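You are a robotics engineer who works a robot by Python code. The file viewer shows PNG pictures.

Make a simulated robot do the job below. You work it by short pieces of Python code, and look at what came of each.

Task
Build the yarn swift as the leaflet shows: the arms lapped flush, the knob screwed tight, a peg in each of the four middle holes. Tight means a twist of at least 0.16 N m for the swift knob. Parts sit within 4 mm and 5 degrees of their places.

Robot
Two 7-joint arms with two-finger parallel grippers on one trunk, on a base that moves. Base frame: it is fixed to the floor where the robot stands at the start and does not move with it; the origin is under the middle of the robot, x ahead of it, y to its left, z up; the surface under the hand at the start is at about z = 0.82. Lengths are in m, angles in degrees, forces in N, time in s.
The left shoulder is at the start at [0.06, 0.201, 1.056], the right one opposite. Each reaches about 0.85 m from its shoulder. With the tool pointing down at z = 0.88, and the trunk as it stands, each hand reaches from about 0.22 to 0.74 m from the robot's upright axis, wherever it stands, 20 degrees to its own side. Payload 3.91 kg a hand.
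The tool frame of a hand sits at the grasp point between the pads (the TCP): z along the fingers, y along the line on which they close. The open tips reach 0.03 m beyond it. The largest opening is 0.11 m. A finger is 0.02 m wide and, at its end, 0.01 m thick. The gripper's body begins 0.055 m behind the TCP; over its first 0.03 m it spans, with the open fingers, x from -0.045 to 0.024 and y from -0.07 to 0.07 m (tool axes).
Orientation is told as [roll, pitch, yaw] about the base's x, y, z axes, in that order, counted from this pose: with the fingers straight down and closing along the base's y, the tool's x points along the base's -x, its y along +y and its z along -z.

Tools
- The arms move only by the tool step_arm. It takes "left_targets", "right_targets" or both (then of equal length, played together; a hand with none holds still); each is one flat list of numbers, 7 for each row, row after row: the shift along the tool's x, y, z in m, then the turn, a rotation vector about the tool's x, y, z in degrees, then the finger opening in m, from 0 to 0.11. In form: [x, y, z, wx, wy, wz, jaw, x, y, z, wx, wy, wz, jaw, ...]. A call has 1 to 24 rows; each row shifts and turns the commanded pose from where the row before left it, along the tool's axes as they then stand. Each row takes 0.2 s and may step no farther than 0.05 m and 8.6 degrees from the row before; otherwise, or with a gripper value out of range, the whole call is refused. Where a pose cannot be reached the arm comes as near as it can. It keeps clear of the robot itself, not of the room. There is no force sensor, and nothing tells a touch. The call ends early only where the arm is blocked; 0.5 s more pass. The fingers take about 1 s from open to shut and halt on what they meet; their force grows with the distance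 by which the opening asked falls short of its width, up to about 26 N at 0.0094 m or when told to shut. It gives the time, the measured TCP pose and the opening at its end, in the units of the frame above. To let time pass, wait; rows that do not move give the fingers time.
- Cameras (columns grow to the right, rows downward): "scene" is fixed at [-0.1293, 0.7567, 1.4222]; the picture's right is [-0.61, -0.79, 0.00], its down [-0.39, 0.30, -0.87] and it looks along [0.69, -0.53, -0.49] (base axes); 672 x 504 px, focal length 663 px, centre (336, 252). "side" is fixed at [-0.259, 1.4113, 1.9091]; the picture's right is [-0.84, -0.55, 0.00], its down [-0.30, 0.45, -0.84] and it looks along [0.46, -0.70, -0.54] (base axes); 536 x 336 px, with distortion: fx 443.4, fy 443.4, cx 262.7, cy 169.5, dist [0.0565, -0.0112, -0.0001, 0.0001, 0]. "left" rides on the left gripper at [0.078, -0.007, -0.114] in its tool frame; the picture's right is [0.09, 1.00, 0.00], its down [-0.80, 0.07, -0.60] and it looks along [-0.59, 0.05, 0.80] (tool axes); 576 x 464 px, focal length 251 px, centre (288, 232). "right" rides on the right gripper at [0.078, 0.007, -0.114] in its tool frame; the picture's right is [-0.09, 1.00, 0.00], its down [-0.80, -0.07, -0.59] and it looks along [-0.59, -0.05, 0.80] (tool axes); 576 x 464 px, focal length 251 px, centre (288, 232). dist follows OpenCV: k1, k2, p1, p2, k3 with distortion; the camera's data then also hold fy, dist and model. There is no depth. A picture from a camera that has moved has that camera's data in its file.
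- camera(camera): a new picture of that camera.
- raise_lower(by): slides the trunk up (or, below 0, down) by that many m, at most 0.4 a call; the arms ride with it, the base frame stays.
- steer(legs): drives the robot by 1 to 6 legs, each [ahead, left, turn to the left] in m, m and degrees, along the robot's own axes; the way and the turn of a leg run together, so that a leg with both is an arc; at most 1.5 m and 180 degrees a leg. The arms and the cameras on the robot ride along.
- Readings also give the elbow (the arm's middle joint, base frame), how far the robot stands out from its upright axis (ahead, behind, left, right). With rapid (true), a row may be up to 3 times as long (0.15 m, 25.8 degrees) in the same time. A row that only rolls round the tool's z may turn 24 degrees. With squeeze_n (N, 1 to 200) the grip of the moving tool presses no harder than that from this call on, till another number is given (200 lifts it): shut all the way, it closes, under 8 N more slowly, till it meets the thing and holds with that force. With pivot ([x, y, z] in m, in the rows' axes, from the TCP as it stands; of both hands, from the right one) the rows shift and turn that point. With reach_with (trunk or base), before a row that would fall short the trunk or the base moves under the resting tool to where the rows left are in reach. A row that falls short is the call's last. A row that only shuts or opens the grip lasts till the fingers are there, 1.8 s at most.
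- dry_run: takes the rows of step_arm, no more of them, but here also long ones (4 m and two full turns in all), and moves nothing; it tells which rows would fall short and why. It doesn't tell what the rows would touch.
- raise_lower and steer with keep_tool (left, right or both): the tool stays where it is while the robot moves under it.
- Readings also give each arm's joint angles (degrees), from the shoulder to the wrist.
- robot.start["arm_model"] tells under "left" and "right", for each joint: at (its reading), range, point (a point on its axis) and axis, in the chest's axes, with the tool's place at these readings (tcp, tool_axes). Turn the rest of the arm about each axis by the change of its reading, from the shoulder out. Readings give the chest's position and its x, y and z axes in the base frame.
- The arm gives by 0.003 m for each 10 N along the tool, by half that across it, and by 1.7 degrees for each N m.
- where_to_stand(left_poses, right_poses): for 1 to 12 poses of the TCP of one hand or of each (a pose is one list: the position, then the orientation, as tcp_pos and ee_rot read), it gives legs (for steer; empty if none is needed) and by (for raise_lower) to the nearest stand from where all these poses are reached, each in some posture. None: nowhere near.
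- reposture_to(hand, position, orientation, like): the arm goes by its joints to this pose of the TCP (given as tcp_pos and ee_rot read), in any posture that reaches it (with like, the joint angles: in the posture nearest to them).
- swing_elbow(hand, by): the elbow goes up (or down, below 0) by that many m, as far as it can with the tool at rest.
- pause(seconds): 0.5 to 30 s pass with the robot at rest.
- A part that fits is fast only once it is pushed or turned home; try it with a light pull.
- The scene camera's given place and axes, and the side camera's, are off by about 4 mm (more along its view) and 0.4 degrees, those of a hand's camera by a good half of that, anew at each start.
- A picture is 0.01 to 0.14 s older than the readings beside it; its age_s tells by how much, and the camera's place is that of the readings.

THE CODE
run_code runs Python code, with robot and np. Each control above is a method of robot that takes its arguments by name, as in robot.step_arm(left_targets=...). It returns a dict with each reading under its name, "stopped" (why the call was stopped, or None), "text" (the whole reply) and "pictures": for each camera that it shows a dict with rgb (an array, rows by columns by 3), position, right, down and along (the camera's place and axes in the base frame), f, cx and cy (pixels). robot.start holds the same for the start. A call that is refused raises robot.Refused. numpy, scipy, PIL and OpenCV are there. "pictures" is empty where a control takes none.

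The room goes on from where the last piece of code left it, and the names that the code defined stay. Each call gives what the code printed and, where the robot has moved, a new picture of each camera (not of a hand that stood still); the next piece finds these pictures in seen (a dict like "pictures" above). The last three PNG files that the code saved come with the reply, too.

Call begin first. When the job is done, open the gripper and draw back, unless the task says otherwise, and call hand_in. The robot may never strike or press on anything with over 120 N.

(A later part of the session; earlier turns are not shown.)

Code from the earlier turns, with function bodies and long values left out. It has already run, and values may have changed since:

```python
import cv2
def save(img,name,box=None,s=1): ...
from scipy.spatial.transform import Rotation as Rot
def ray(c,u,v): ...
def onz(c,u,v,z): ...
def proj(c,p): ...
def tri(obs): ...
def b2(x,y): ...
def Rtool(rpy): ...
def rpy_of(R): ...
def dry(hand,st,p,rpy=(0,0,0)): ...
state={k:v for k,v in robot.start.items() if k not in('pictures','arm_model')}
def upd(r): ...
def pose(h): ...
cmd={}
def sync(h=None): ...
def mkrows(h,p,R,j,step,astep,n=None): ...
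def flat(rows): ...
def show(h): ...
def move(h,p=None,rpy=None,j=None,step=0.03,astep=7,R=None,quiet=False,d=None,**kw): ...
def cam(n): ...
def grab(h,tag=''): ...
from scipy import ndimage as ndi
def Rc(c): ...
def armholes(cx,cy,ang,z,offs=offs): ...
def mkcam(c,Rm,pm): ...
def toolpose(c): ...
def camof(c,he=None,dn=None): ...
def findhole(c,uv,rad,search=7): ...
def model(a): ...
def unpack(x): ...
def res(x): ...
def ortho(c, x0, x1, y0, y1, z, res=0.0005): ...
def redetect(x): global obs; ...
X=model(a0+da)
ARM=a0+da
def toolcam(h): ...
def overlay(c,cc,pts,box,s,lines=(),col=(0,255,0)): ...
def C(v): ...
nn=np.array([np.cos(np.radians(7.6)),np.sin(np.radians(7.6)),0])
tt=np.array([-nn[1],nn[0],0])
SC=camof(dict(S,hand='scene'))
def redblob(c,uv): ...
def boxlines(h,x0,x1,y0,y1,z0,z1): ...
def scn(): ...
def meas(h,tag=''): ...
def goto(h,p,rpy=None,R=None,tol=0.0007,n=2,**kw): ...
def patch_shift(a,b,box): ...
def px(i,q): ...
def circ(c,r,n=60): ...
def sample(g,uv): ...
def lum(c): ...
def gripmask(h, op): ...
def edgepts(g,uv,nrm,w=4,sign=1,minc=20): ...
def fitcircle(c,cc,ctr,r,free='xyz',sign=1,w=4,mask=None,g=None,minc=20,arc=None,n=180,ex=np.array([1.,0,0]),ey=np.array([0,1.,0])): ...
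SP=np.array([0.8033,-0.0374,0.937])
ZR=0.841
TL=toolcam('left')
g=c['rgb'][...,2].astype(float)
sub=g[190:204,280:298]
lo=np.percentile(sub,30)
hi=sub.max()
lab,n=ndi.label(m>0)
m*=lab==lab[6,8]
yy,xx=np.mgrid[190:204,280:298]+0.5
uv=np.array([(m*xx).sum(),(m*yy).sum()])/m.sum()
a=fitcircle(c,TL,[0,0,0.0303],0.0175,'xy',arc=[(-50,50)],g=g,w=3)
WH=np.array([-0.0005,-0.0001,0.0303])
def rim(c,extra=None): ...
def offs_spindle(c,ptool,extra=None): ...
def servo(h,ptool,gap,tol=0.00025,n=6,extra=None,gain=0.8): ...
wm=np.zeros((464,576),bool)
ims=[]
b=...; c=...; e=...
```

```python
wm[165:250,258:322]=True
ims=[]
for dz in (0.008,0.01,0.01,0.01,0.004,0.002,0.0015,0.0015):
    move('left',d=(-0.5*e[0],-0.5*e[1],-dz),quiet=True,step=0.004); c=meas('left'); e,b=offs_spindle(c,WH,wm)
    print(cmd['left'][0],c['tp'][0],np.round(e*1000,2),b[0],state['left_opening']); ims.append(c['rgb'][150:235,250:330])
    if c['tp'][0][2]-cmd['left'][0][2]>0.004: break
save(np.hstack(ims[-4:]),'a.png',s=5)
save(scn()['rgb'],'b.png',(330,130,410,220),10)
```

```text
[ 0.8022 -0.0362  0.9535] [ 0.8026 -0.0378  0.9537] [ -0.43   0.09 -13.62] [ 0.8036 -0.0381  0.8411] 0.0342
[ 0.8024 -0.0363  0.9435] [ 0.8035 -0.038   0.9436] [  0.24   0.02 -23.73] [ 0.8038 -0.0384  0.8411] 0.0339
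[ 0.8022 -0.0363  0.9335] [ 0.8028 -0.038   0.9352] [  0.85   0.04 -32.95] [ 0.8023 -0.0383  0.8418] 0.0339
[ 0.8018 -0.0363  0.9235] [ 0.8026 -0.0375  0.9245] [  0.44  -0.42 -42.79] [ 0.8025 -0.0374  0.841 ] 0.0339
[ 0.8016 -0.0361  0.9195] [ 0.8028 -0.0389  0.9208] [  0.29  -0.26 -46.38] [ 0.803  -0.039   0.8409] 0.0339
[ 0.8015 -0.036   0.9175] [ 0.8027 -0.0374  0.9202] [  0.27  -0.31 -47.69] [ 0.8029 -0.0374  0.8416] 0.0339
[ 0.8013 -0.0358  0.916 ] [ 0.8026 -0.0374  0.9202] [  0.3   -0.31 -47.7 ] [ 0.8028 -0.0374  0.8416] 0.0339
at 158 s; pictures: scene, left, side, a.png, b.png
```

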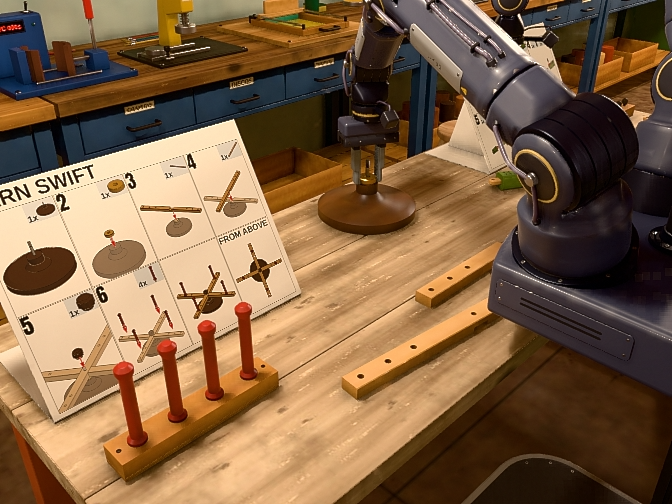

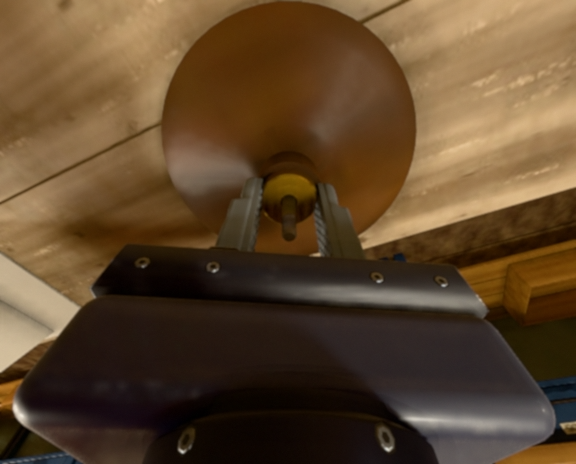

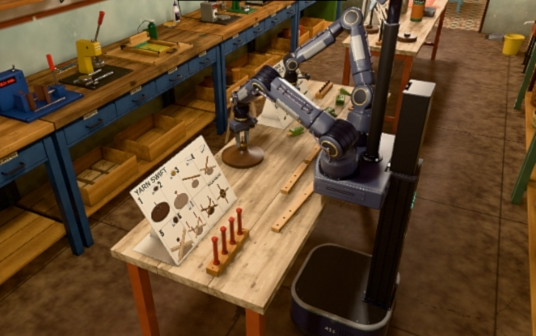

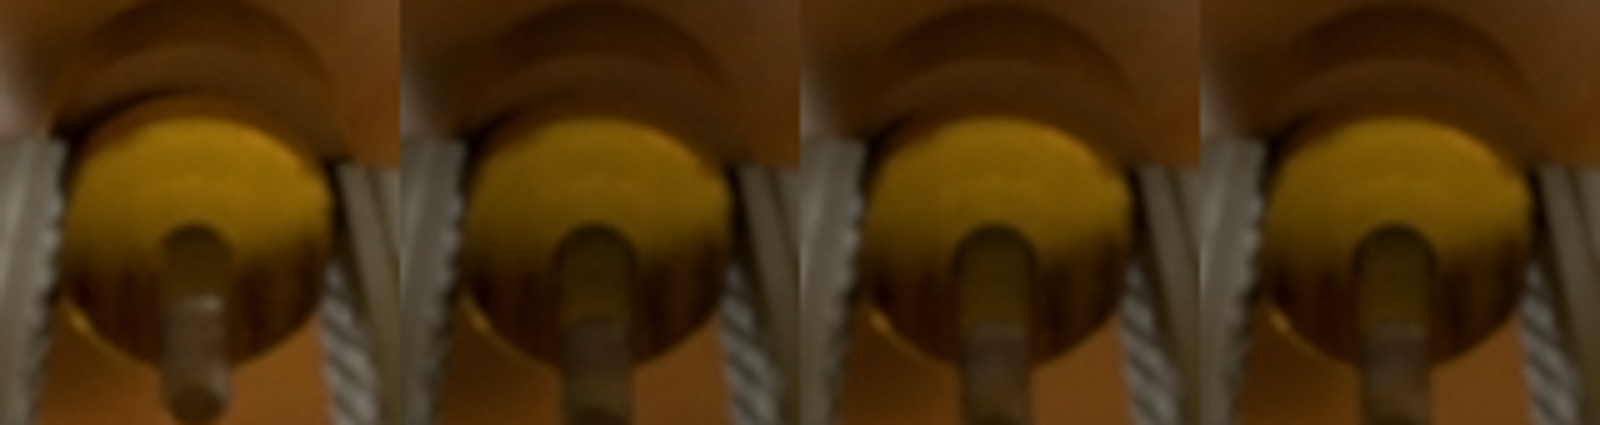

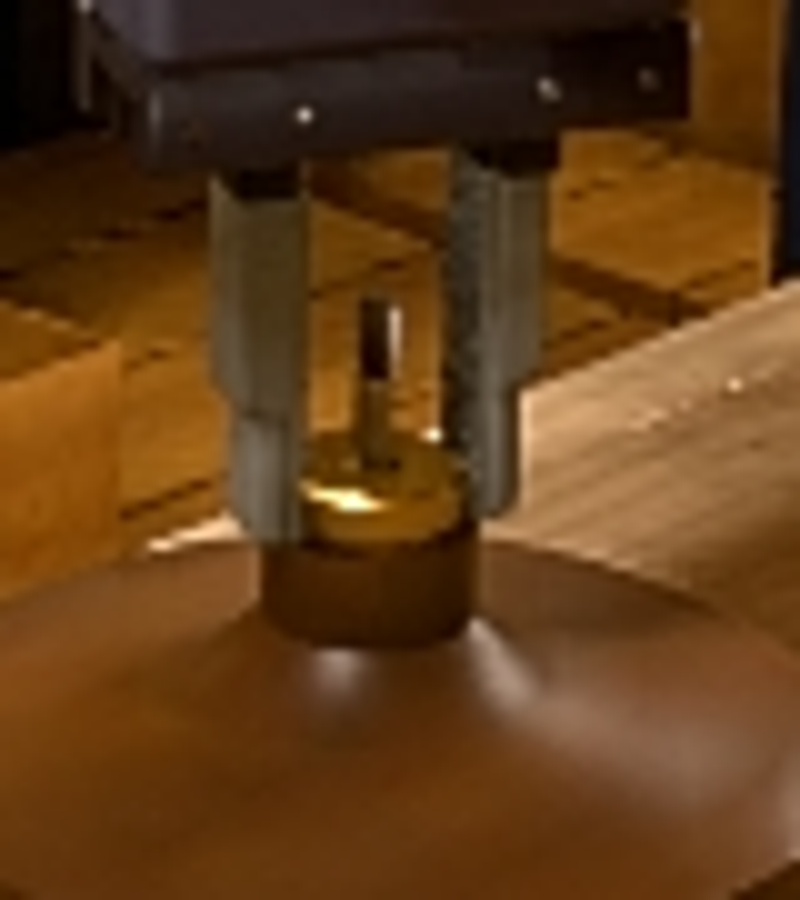

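```python
move('left',d=(0,0,0.003)); move('left',j=0.06); move('left',d=(0,0,0.075),step=0.02); c=meas('left'); print(rim(c)[:4])
save(c['rgb'],'a.png',(240,110,340,210),8)
move('left',(0.64,0.10,1.03),(0,0,0))
save(scn()['rgb'],'b.png',(330,140,410,220),10)
```

```text
left t=158.8 p=[ 0.8031 -0.0368  0.9206] rpy=[0.0, -0.1, -19.9] open=0.0339 err_mm=[ 1.8 -1.   1.6] rerr=[-0.03 -0.09  0.1 ] q=[-14.5, 65.7, 8.8, 69.4, -32.8, 56.5, 12.5]
left t=159.8 p=[ 0.8021 -0.0359  0.9205] rpy=[0.0, 0.0, -19.8] open=0.0598 err_mm=[ 0.8 -0.1  1.5] rerr=[0.  0.  0.2] q=[-14.5, 65.6, 8.7, 69.5, -32.8, 56.6, 12.5]
left t=161.0 p=[ 0.8036 -0.0378  0.9954] rpy=[0.0, 0.0, -19.8] open=0.0598 err_mm=[ 2.3 -2.   1.4] rerr=[0.  0.  0.2] q=[-15.5, 58.8, 11.7, 68.6, -31.7, 65.0, 11.8]
(array([ 0.8036, -0.0382,  0.8407]), 0.1, 131, 0.08951055391021438)
left t=163.1 p=[0.6411 0.0991 1.0308] rpy=[0.0, 0.0, -0.2] open=0.0598 err_mm=[ 1.1 -0.9  0.8] rerr=[ 0.   0.  -0.2] q=[-6.3, 26.1, 5.4, 110.8, -29.0, 51.0, 23.6]
at 163 s; pictures: scene, left, side, a.png, b.png
```

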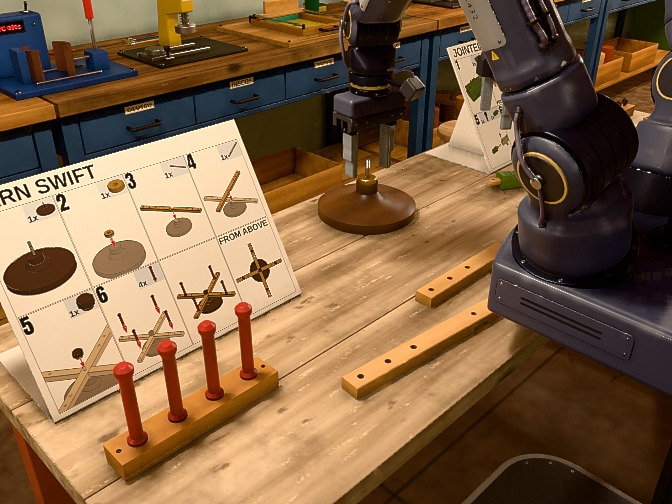

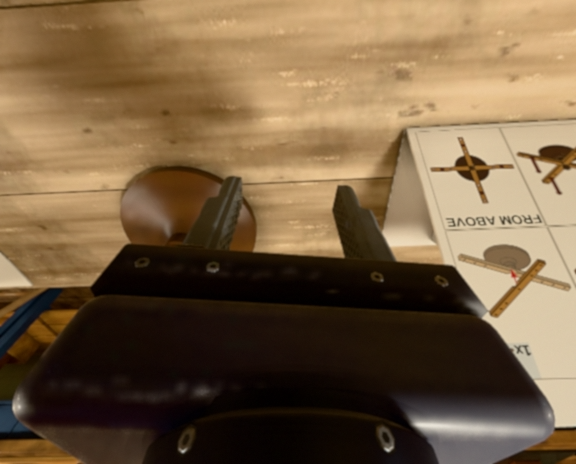

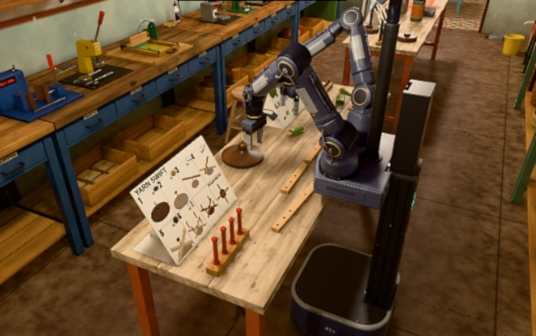

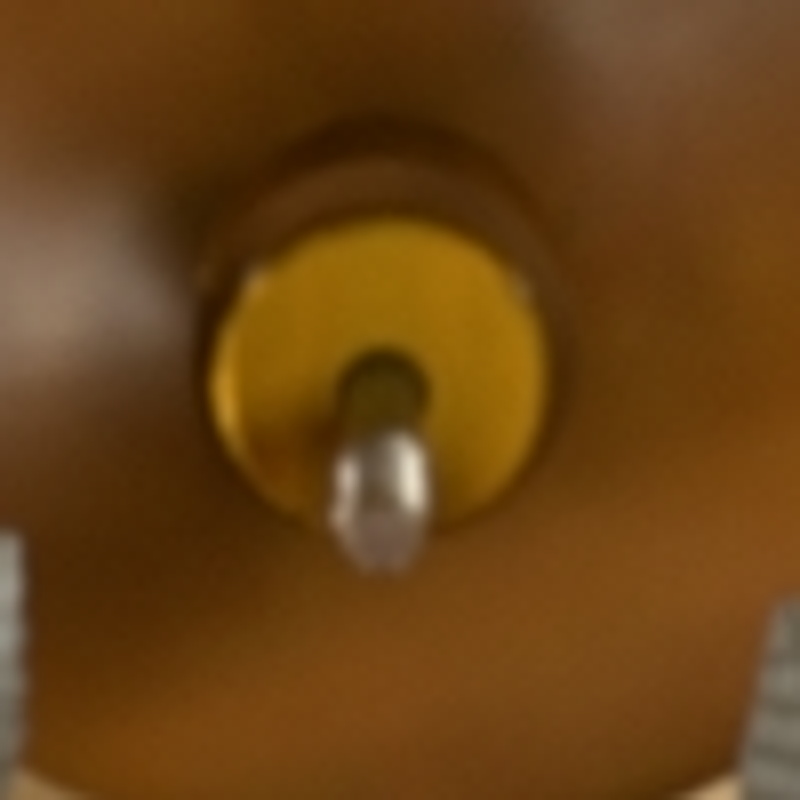

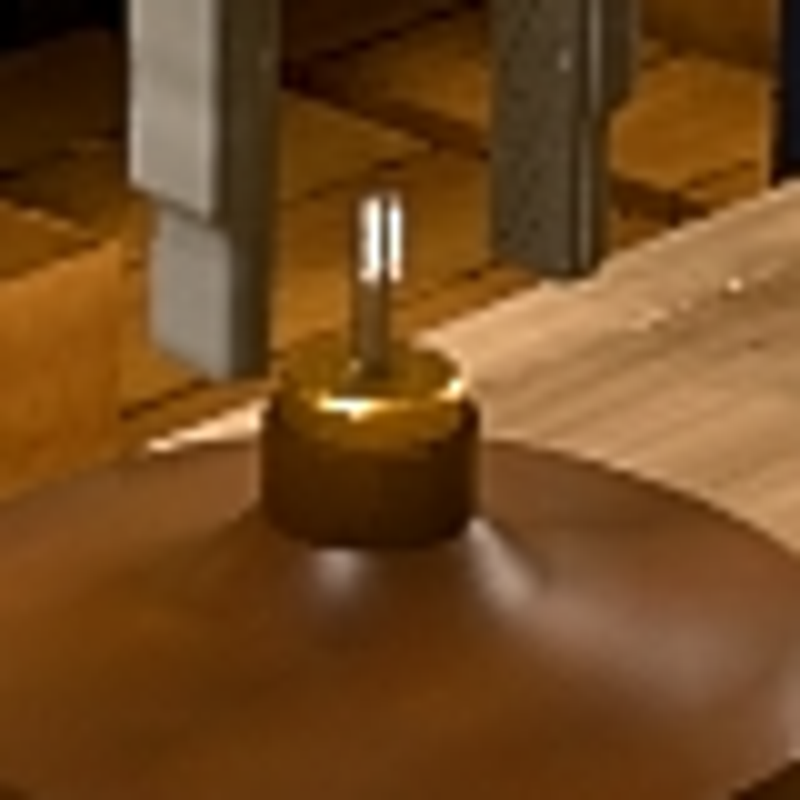

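```python
def drive(n,t,hd=7.6):
    x,y,h=state['robot x, y, heading']; d=nn*n+tt*t-np.array([x,y,0]); a=np.radians(h)
    leg=[float(d[0]*np.cos(a)+d[1]*np.sin(a)),float(-d[0]*np.sin(a)+d[1]*np.cos(a)),0.0]
    r=upd(robot.steer(legs=[leg])); sync()
    p=np.array([*state['robot x, y, heading'][:2],0]); print('drive',r['stopped'],'n,t',round(p@nn,3),round(p@tt,3),state['robot x, y, heading'],state['trunk travel left (down, up)'],state['left_opening'],state['right_opening'])
drive(0.10,-0.15)
yawL=np.degrees(ARM[5]); cL=np.array([ARM[3],ARM[4],0]); xt=Rtool((0,0,yawL))[:,0]
G=cL-0.032*xt; print(yawL,G)
move('right',(G[0],G[1],0.96),(0,0,yawL),j=0.06)
c=goto('right',(G[0],G[1],0.90),(0,0,yawL))
save(overlay(c,C(c),X[7:],(150,0,430,260),4),'a.png')
```

```text
drive None n,t 0.101 -0.149 [0.1199, -0.1344, 7.5] [-0.586, 0.004] 0.0598 0.1098
97.71542632964352 [ 0.5188 -0.1119  0.    ]
right t=166.6 p=[ 0.5175 -0.1108  0.961 ] rpy=[-0.2, 0.3, 97.5] open=0.0603 err_mm=[-1.3  1.1  1. ] rerr=[-0.27 -0.24 -0.21] q=[-2.9, 49.0, 31.1, 109.1, -55.3, 53.0, -18.8]
right at [ 0.5187 -0.1113  0.9008] err mm [-0.2  0.6  0.8] rot [-0.1  -0.01  0.21] tries 2 open 0.0603 q [-4.1, 56.4, 24.9, 108.9, -62.6, 45.6, -14.5]
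at 169 s; pictures: scene, right, left, side, a.png
```

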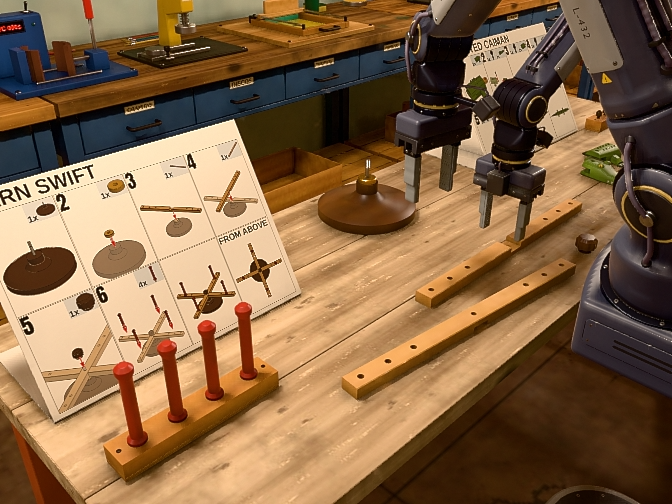

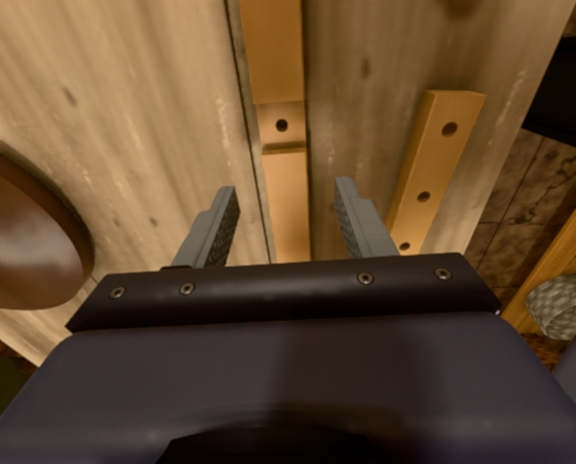

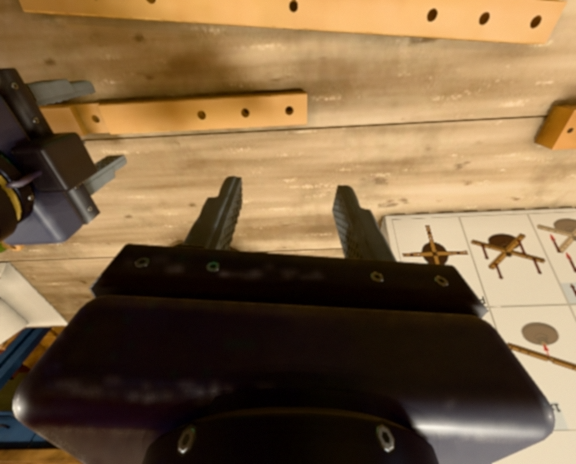

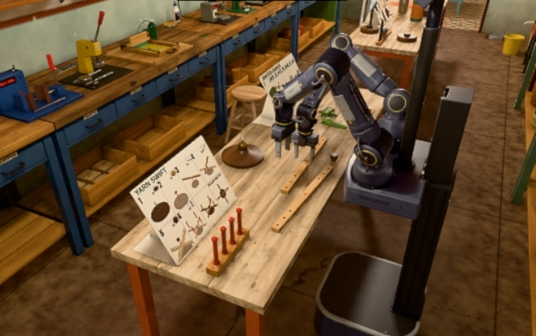

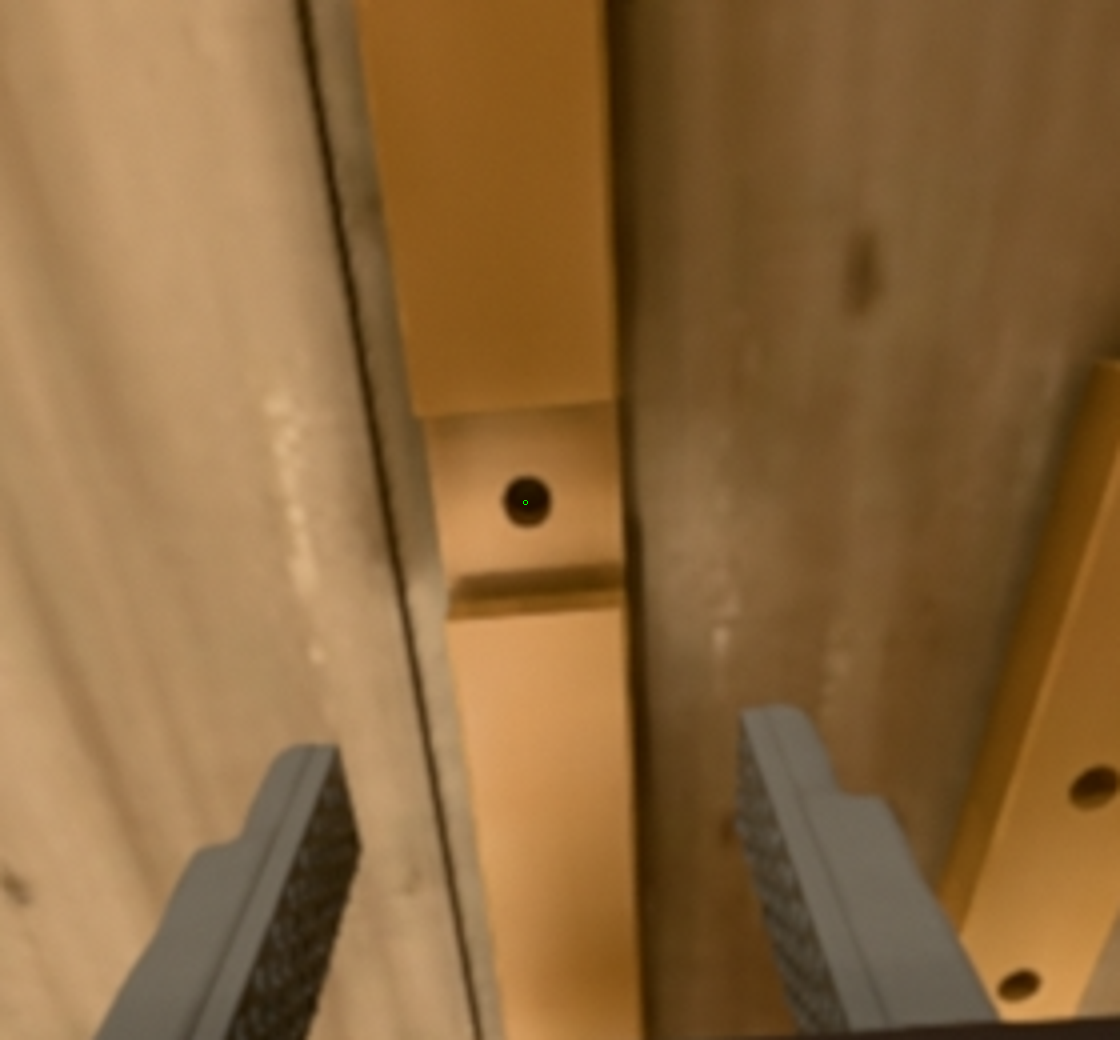

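```python
move('left',(0.42,0.20,1.13),(0,0,8))
c=goto('right',(G[0],G[1],0.8555),(0,0,yawL),step=0.012,n=1)
move('right',d=(0,0,0.8515-c['tp'][0][2]))
move('right',j=0.0,squeeze_n=200); g0=meas('right'); print(g0['tp'][0])
move('right',d=(0,0,0.008),step=0.003); upd(robot.pause(seconds=1)); c=meas('right')
def holetool(c,z,guess):
    T=toolcam(c['hand']); p=np.array([*guess,z]); d=(p-T['position'])@T['along']
    f=findhole(c,proj(T,p),0.0043*250/d); return onz(T,*f[0],z),f[1]*d/250
zt=g0['tp'][0][2]-0.83
print(holetool(g0,zt,(0.032,0)),holetool(c,zt,(0.032,0)))
save(np.hstack([g0['rgb'][0:270,190:390],c['rgb'][0:270,190:390]]),'a.png',s=4)
```

```text
left t=170.2 p=[0.4205 0.2035 1.1309] rpy=[0.0, -0.1, 7.9] open=0.0598 err_mm=[0.5 3.5 0.9] rerr=[ 0.01 -0.1  -0.1 ] q=[4.4, -1.1, 0.3, 114.5, -21.7, 66.6, 5.0]
right at [ 0.5164 -0.1121  0.8551] err mm [-2.5 -0.2 -0.4] rot [ 0.07 -0.11 -0.13] tries 1 open 0.0603 q [-4.7, 62.4, 20.6, 107.9, -68.9, 40.7, -9.7]
right t=172.5 p=[ 0.5162 -0.1124  0.8519] rpy=[-0.1, 0.0, 97.6] open=0.0603 err_mm=[-2.6 -0.5  0. ] rerr=[ 0.01 -0.1  -0.12] q=[-4.7, 62.8, 20.3, 107.7, -69.1, 40.4, -9.6]
right t=173.7 p=[ 0.5166 -0.1125  0.8523] rpy=[-0.1, -0.1, 97.6] open=0.0318 err_mm=[-2.2 -0.6  0.4] rerr=[ 0.11 -0.09 -0.12] q=[-4.7, 62.7, 20.3, 107.8, -69.2, 40.3, -9.7]
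[ 0.5169 -0.1125  0.8523]
right t=174.8 p=[ 0.5171 -0.1127  0.8598] rpy=[-0.2, -0.3, 97.6] open=0.0318 err_mm=[-1.7 -0.8 -0.1] rerr=[ 0.32 -0.16 -0.12] q=[-4.4, 61.6, 21.0, 108.1, -68.2, 40.9, -10.5]
Traceback (most recent call last):
  File "code35", line 11, in <module>
    print(holetool(g0,zt,(0.032,0)),holetool(c,zt,(0.032,0)))
          ~~~~~~~~^^^^^^^^^^^^^^^^^
  File "code35", line 9, in holetool
    f=findhole(c,proj(T,p),0.0043*250/d); return onz(T,*f[0],z),f[1]*d/250
                                                        ~^^^
TypeError: 'NoneType' object is not subscriptable
at 176 s; pictures: scene, right, left, side
```

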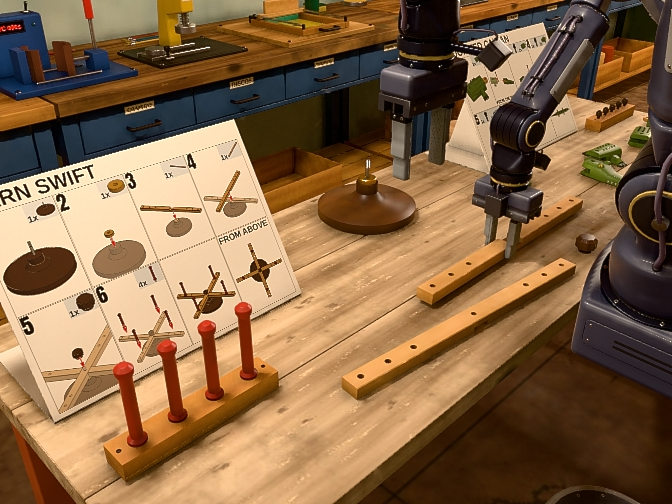

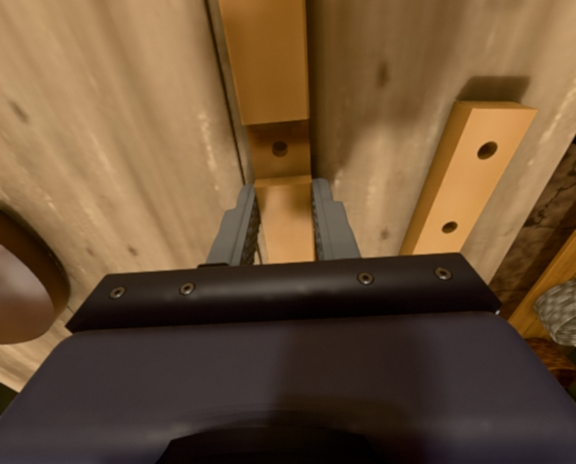

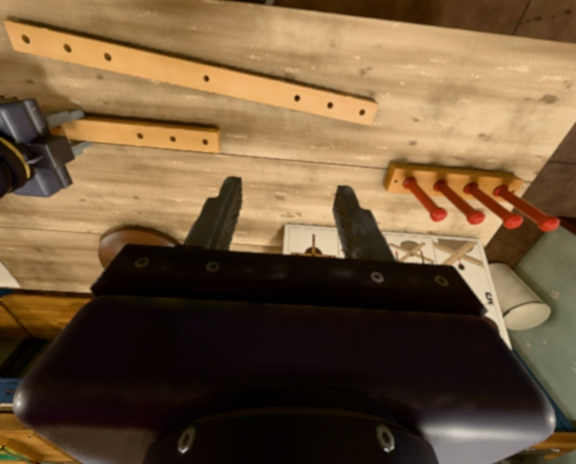

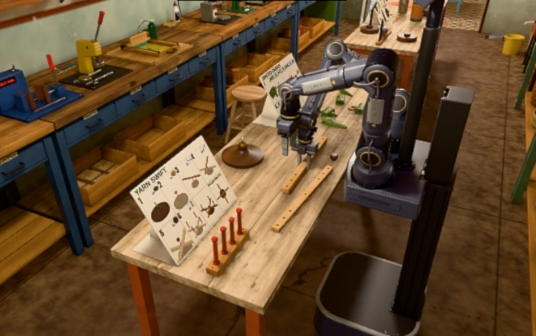

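```python
def holetool(c,z,guess,r=0.0043):
    T=toolcam(c['hand']); return fitcircle(c,T,[*guess,z],r,'xyr',g=c['rgb'][...,0].astype(float),w=4,minc=9,n=60)[:4]
zt=g0['tp'][0][2]-0.83
print(holetool(g0,zt,(0.032,-0.002)),holetool(c,zt,(0.032,-0.002)))
def armscene(s,ctr,yaw,SCc=None):
    # fit height and pitch of an arm from its holes in a picture
    cc=SC if SCc is None else SCc
    o=np.array([-.23,-.18,-.13,.13,.18,.23]); d=np.array([np.cos(np.radians(yaw)),np.sin(np.radians(yaw)),0]); out=[]
    for k in o:
        p=np.array(ctr)+k*d; z=(p-cc['position'])@cc['along']; uv=proj(cc,p); f=findhole(s,uv,0.004*cc['f']/z,search=4)
        if f is not None:
            oo,dd=ray(cc,*f[0]); n_=np.cross(d,[0,0,1.]); q=oo+dd*((np.array(ctr)-oo)@n_)/(dd@n_)
            out.append((k,round((q-ctr)@d,4),round(q[2],4)))
    return np.array(out)
p,R=c['tp']; ctr=p+R@np.array([0.032,0,zt-0.01]); print(ctr); print(armscene(scn(),ctr,yawL))
save(np.hstack([g0['rgb'][0:270,190:390],c['rgb'][0:270,190:390]]),'a.png',s=4)
```

```text
(array([0.0321, 0.0002, 0.0223]), np.float64(0.004237684703564559), 60, 0.08547257899251592) (array([0.0321, 0.0003, 0.0223]), np.float64(0.004279010733133659), 60, 0.07306199202315072)
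[ 0.5217 -0.1443  0.8478]
[[-0.23   -0.2282  0.8471]
 [-0.18   -0.1778  0.8475]
 [-0.13   -0.128   0.8473]
 [ 0.13    0.1305  0.8477]
 [ 0.18    0.18    0.8475]
 [ 0.23    0.2299  0.8478]]
at 176 s; pictures: a.png
```

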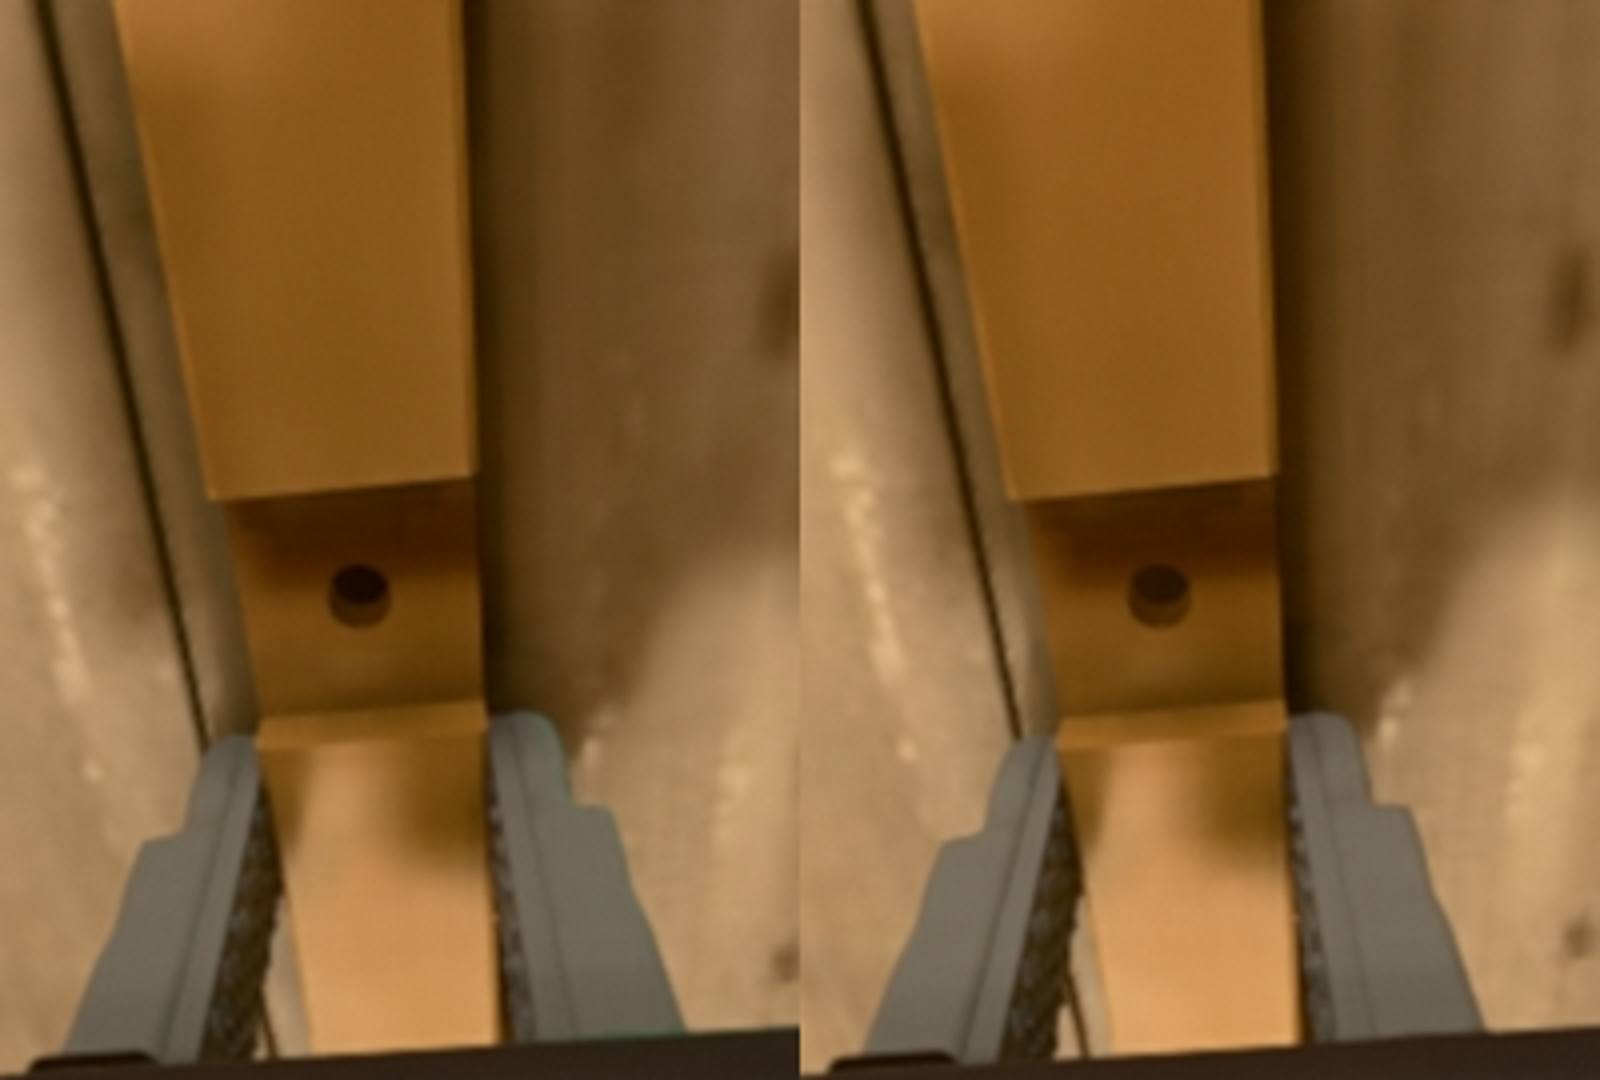

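```python
AH=np.array([0.0321,0.0002,0.0323])
move('right',d=(0,0,0.03),step=0.008); move('right',d=(0,0,0.10),step=0.012)
c=meas('right'); print(holetool(c,zt,(0.032,0.0)))
if state['right_opening']>0.03:
    drive(0.227,-0.15)
    c=meas('right'); print(holetool(c,zt,(0.032,0.0)))
    Rg=Rtool((0,0,52.6)); tgt=SP+[0,0,0.022]-Rg@AH
    move('right',tgt,R=Rg,step=0.012,astep=3)
    c=meas('right'); print(holetool(c,zt,(0.032,0.0)))
```

```text
right t=177.0 p=[ 0.5154 -0.1134  0.8904] rpy=[-0.1, -0.3, 97.6] open=0.0318 err_mm=[-3.4 -1.5  0.5] rerr=[ 0.31 -0.06 -0.12] q=[-4.2, 57.4, 23.8, 109.3, -64.0, 43.9, -13.1]
right t=179.1 p=[ 0.5155 -0.1133  0.9894] rpy=[-0.2, -0.3, 97.6] open=0.0318 err_mm=[-3.3 -1.4 -0.5] rerr=[ 0.32 -0.16 -0.12] q=[-2.3, 45.1, 33.7, 109.3, -51.6, 55.7, -21.1]
(array([0.0325, 0.0003, 0.0223]), np.float64(0.0045557008684147), 31, 0.08990817821176789)
drive None n,t 0.23 -0.149 [0.248, -0.1176, 7.5] [-0.586, 0.004] 0.0598 0.0318
(array([0.0324, 0.0003, 0.0223]), np.float64(0.004495374945692096), 31, 0.0858923541566533)
right t=185.1 p=[ 0.8221 -0.0137  0.992 ] rpy=[0.3, 0.1, 52.9] open=0.0318 err_mm=[-0.9 -1.7  0.7] rerr=[0.1 0.3 0.3] q=[-13.1, 68.1, 24.8, 55.8, -42.9, 73.8, -2.5]
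(array([0.0324, 0.0003, 0.0223]), np.float64(0.004339855442474909), 60, 0.11588156432809943)
at 185 s; pictures: scene, right, left, side
```

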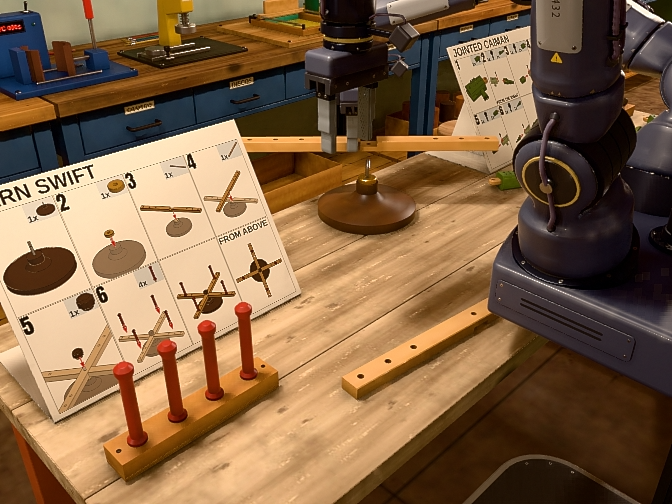

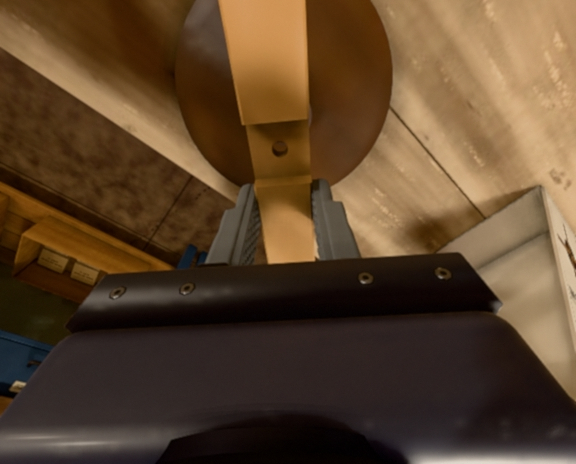

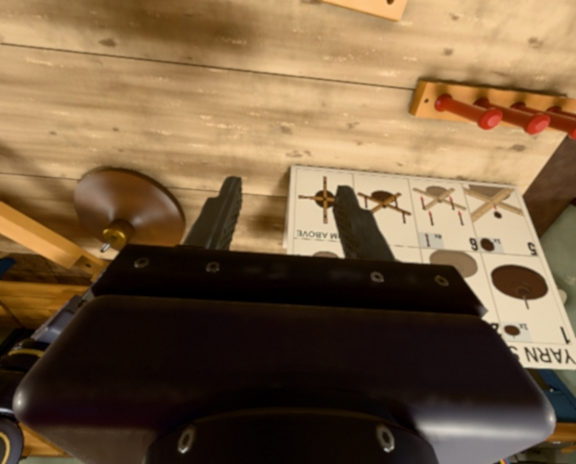

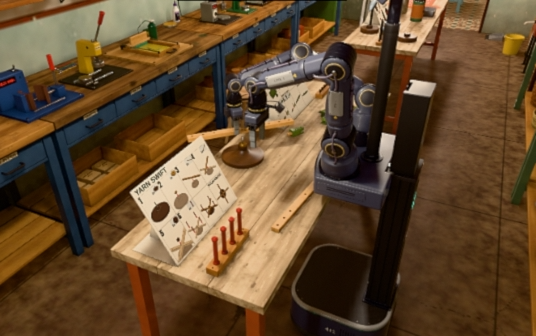

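```python
def polymask(T,pts,dil=4):
    m=np.zeros((464,576),np.uint8); cv2.fillConvexPoly(m,cv2.convexHull(proj(T,np.array(pts)).astype(np.int32)),1); return ndi.binary_dilation(m>0,iterations=dil)
def armmask(h,z0,z1): return polymask(toolcam(h),[[x,y,z] for x in(-0.1,0.14) for y in(-.017,.017) for z in(z0,z1)])
am=armmask('right',0.012,0.033)
AH=np.array([0.0323,0.0003,0.0323])
upd(robot.pause(seconds=0.5)); c=meas('right'); cmd['right']=c['tp']
move('right',c['tp'][0]+[0,0,-0.012],R=Rg,step=0.006)
c,e=servo('right',AH,0.005,extra=am,tol=0.0004)
p,R=c['tp']; print(armscene(scn(),p+R@np.array([0.0323,0,0.0123]),52.6))
b=rim(c,am); im=c['rgb'].copy()
for u,v in b[4]: im[int(v),int(u)]=(0,255,0)
save(im,'a.png',(130,0,440,260),4)
dirv=np.array([np.cos(np.radians(-37.4)),np.sin(np.radians(-37.4)),0])
print(dry('left',state,SP-dirv*0.14+[0,0,0.0],(0,-25,-37.4))['text'], SP-dirv*0.14)
```

```text
right t=186.3 p=[ 0.8226 -0.0133  0.9787] rpy=[-0.2, 0.0, 52.5] open=0.0318 err_mm=[ 0.3  0.1 -1.2] rerr=[-0.12 -0.16 -0.1 ] q=[-13.0, 68.9, 24.0, 56.5, -43.4, 72.1, -1.5]
off mm [ 0.54 -1.5  10.13] rim [ 0.8034 -0.0372  0.8412] 74 0.07 tilt [ 0.16 -0.13]
off mm [0.7  0.3  6.79] rim [ 0.8024 -0.037   0.8409] 74 0.07 tilt [ 0.16 -0.17]
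off mm [ 0.33 -0.35  5.25] rim [ 0.8037 -0.0376  0.8412] 74 0.07 tilt [ 0.23 -0.16]
[[-0.23   -0.2292  0.9627]
 [-0.18   -0.1792  0.9625]]
every row is in reach [0.6921 0.0476 0.937 ]
at 188 s; pictures: scene, right, side, a.png
```

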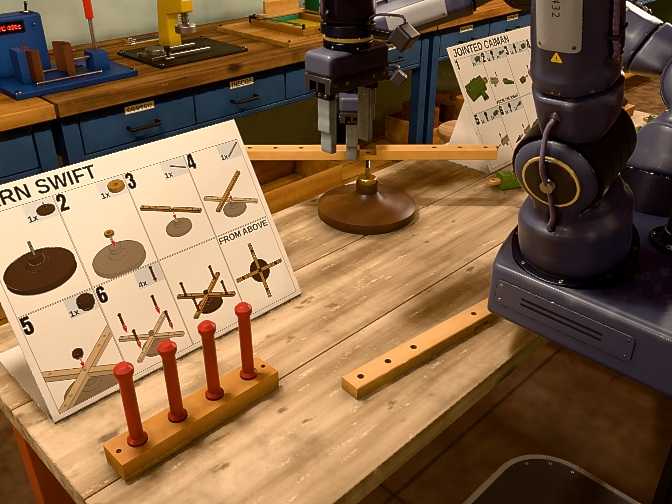

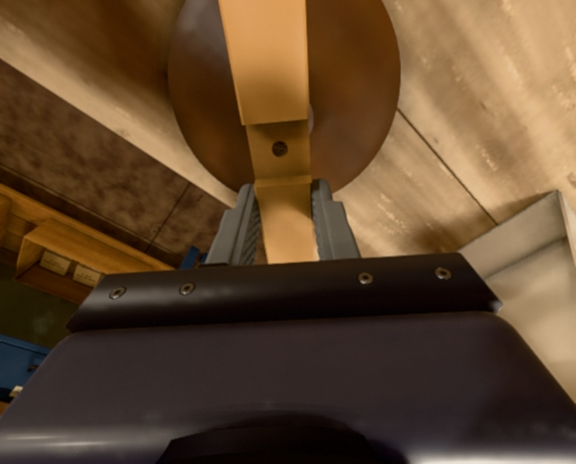

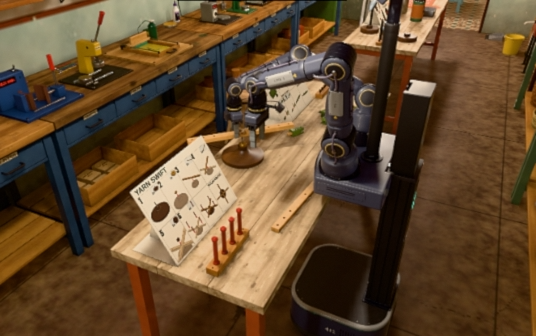

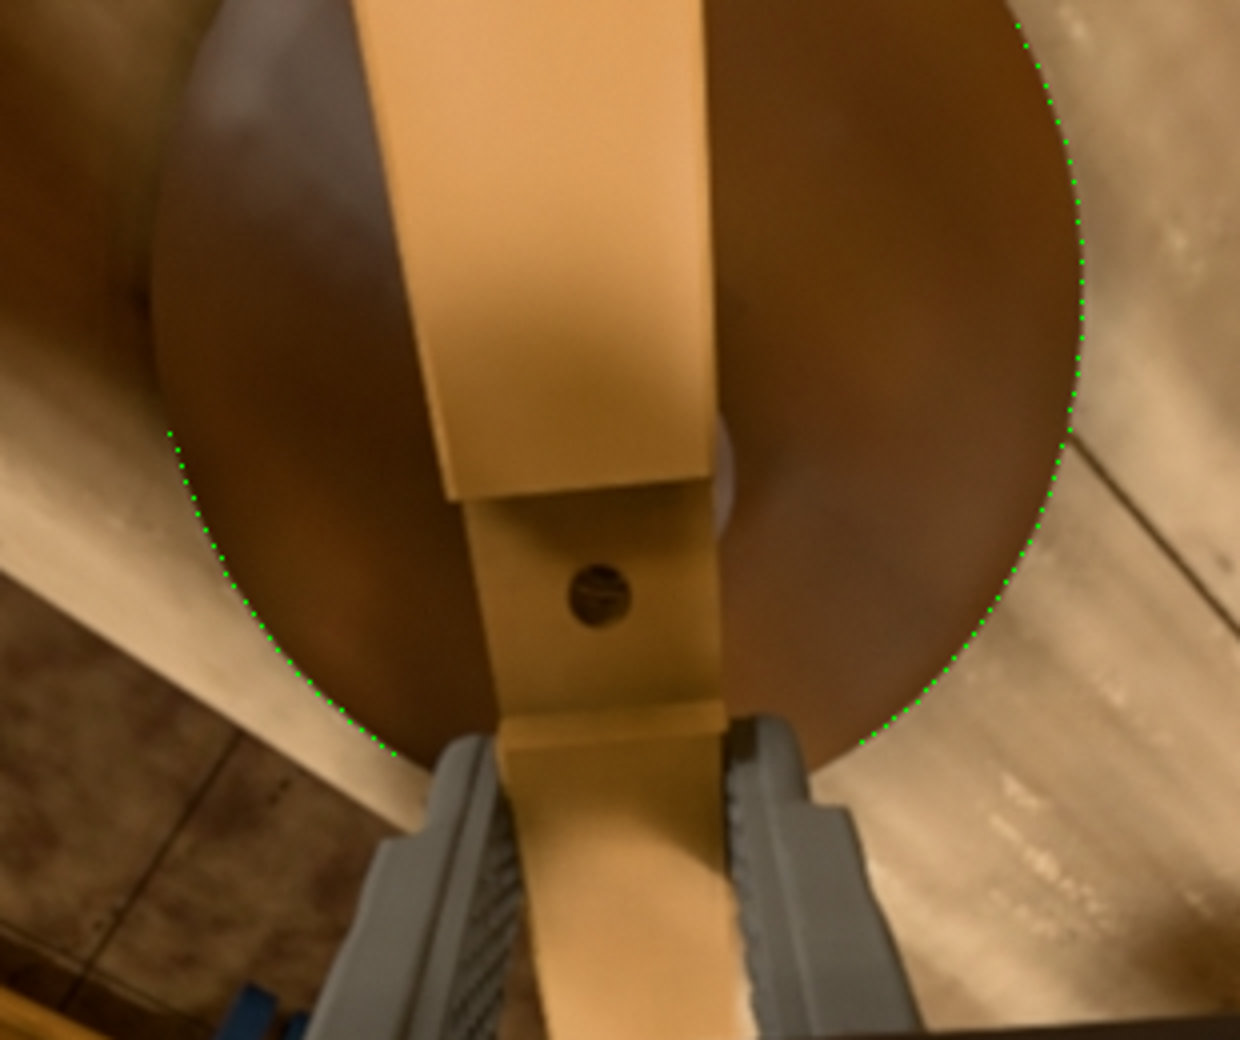

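```python
c,e=servo('right',AH,0.002,extra=am,tol=0.00028,n=8,gain=0.7)
ims=[]
for dz in (0.004,0.002,0.003):
    z0=e[2]; move('right',d=(0,0,-dz),quiet=True,step=0.002); c=meas('right'); e,b=offs_spindle(c,AH,am)
    print(cmd['right'][0],np.round(e*1000,2),b[0],state['right_opening'],holetool(c,zt,(0.032,0.0))[0]); ims.append(c['rgb'][110:190,240:320])
    if z0-e[2]<dz-0.0015: print('held up'); break
save(np.hstack(ims),'a.png',s=7)
```

```text
off mm [ 0.32 -0.35  5.25] rim [ 0.8037 -0.0376  0.8412] 74 0.07 tilt [ 0.23 -0.16]
off mm [0.13 0.37 2.73] rim [ 0.8032 -0.0375  0.8414] 74 0.06 tilt [ 0.16 -0.11]
off mm [-0.2  -0.49  2.07] rim [ 0.8033 -0.0366  0.8406] 74 0.06 tilt [ 0.14 -0.11]
off mm [-0.23 -0.45  2.03] rim [ 0.8032 -0.0366  0.8407] 74 0.06 tilt [ 0.14 -0.11]
off mm [-0.22 -0.43  2.05] rim [ 0.8032 -0.0367  0.8407] 74 0.05 tilt [ 0.14 -0.11]
off mm [0.01 0.93 2.11] rim [ 0.8033 -0.0379  0.8413] 73 0.06 tilt [ 0.12 -0.18]
off mm [-0.    0.94  2.09] rim [ 0.8033 -0.0379  0.8413] 73 0.06 tilt [ 0.12 -0.18]
off mm [-0.52 -0.51  2.13] rim [ 0.8032 -0.0372  0.8412] 74 0.07 tilt [ 0.16 -0.14]
off mm [-0.09 -0.23  1.63] rim [ 0.8031 -0.0372  0.8412] 74 0.05 tilt [ 0.15 -0.14]
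[ 0.8219 -0.0125  0.9673] [ 0.54  0.35 -2.75] [ 0.8031 -0.0374  0.8412] 0.0318 [0.0321 0.0003 0.0223]
[ 0.8219 -0.0125  0.9653] [ 0.4  -0.36 -4.21] [ 0.8034 -0.0371  0.8404] 0.0318 [0.0321 0.0003 0.0223]
[ 0.8219 -0.0125  0.9623] [-0.15  0.01 -7.41] [ 0.8034 -0.0368  0.8406] 0.0318 [0.0321 0.0003 0.0223]
at 198 s; pictures: scene, right, side, a.png
```

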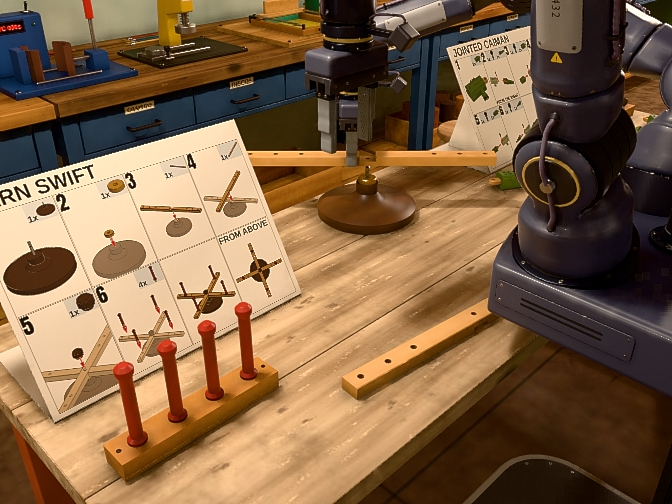

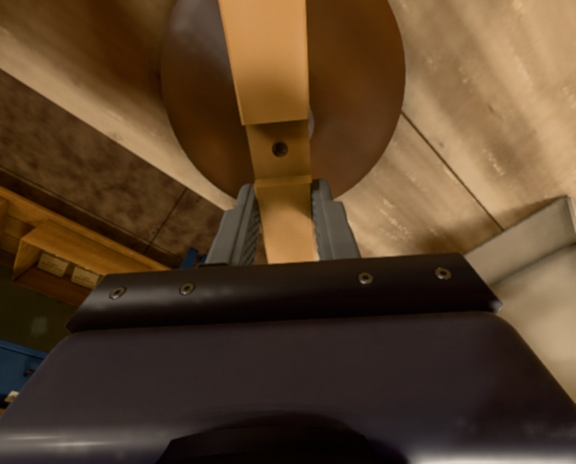

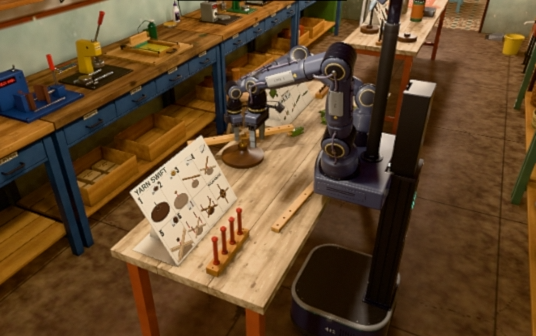

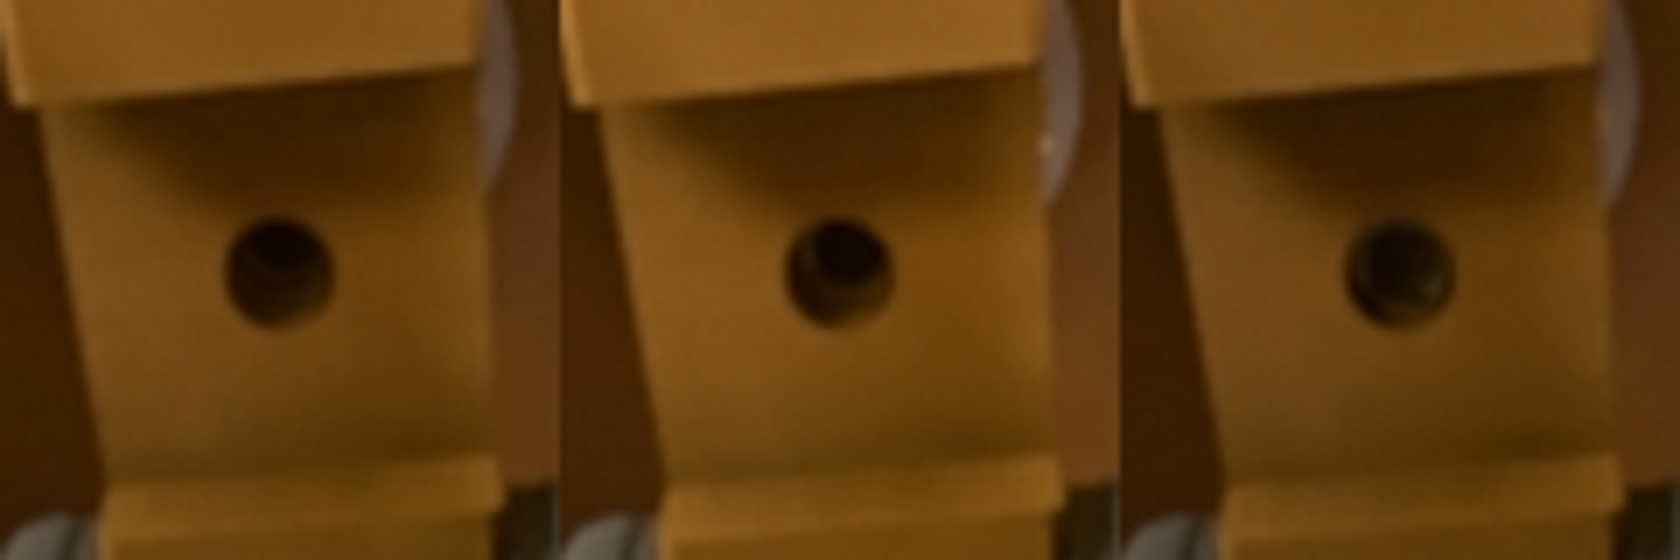

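```python
ims=[]
for dz in (0.008,0.01,0.01,0.003,0.0015,0.001):
    z0=e[2]; move('right',d=(-0.5*e[0],-0.5*e[1],-dz),quiet=True,step=0.004); c=meas('right'); e,b=offs_spindle(c,AH,am)
    print(cmd['right'][0],c['tp'][0],np.round(e*1000,2),b[0],state['right_opening']); ims.append(c['rgb'][110:190,240:320])
    if c['tp'][0][2]-cmd['right'][0][2]>0.003: break
save(np.hstack(ims[-3:]),'a.png',s=6)
save(scn()['rgb'],'b.png',(230,120,520,230),5)
```

```text
[ 0.8219 -0.0125  0.9543] [ 0.8236 -0.0114  0.9546] [  0.56  -0.39 -15.05] [ 0.8032 -0.0365  0.8414] 0.0318
[ 0.8216 -0.0123  0.9443] [ 0.8233 -0.0119  0.9431] [  0.4    0.23 -25.88] [ 0.8031 -0.0377  0.8407] 0.0318
[ 0.8214 -0.0124  0.9343] [ 0.8228 -0.0116  0.9354] [  0.04   0.14 -34.98] [ 0.803  -0.0373  0.8421] 0.0318
[ 0.8214 -0.0125  0.9313] [ 0.8227 -0.0132  0.933 ] [  0.02  -0.42 -36.83] [ 0.8029 -0.0383  0.8416] 0.0318
[ 0.8214 -0.0123  0.9298] [ 0.8228 -0.0132  0.933 ] [  0.12  -0.56 -36.83] [ 0.8027 -0.0381  0.8416] 0.0318
at 201 s; pictures: scene, right, side, a.png, b.png
```

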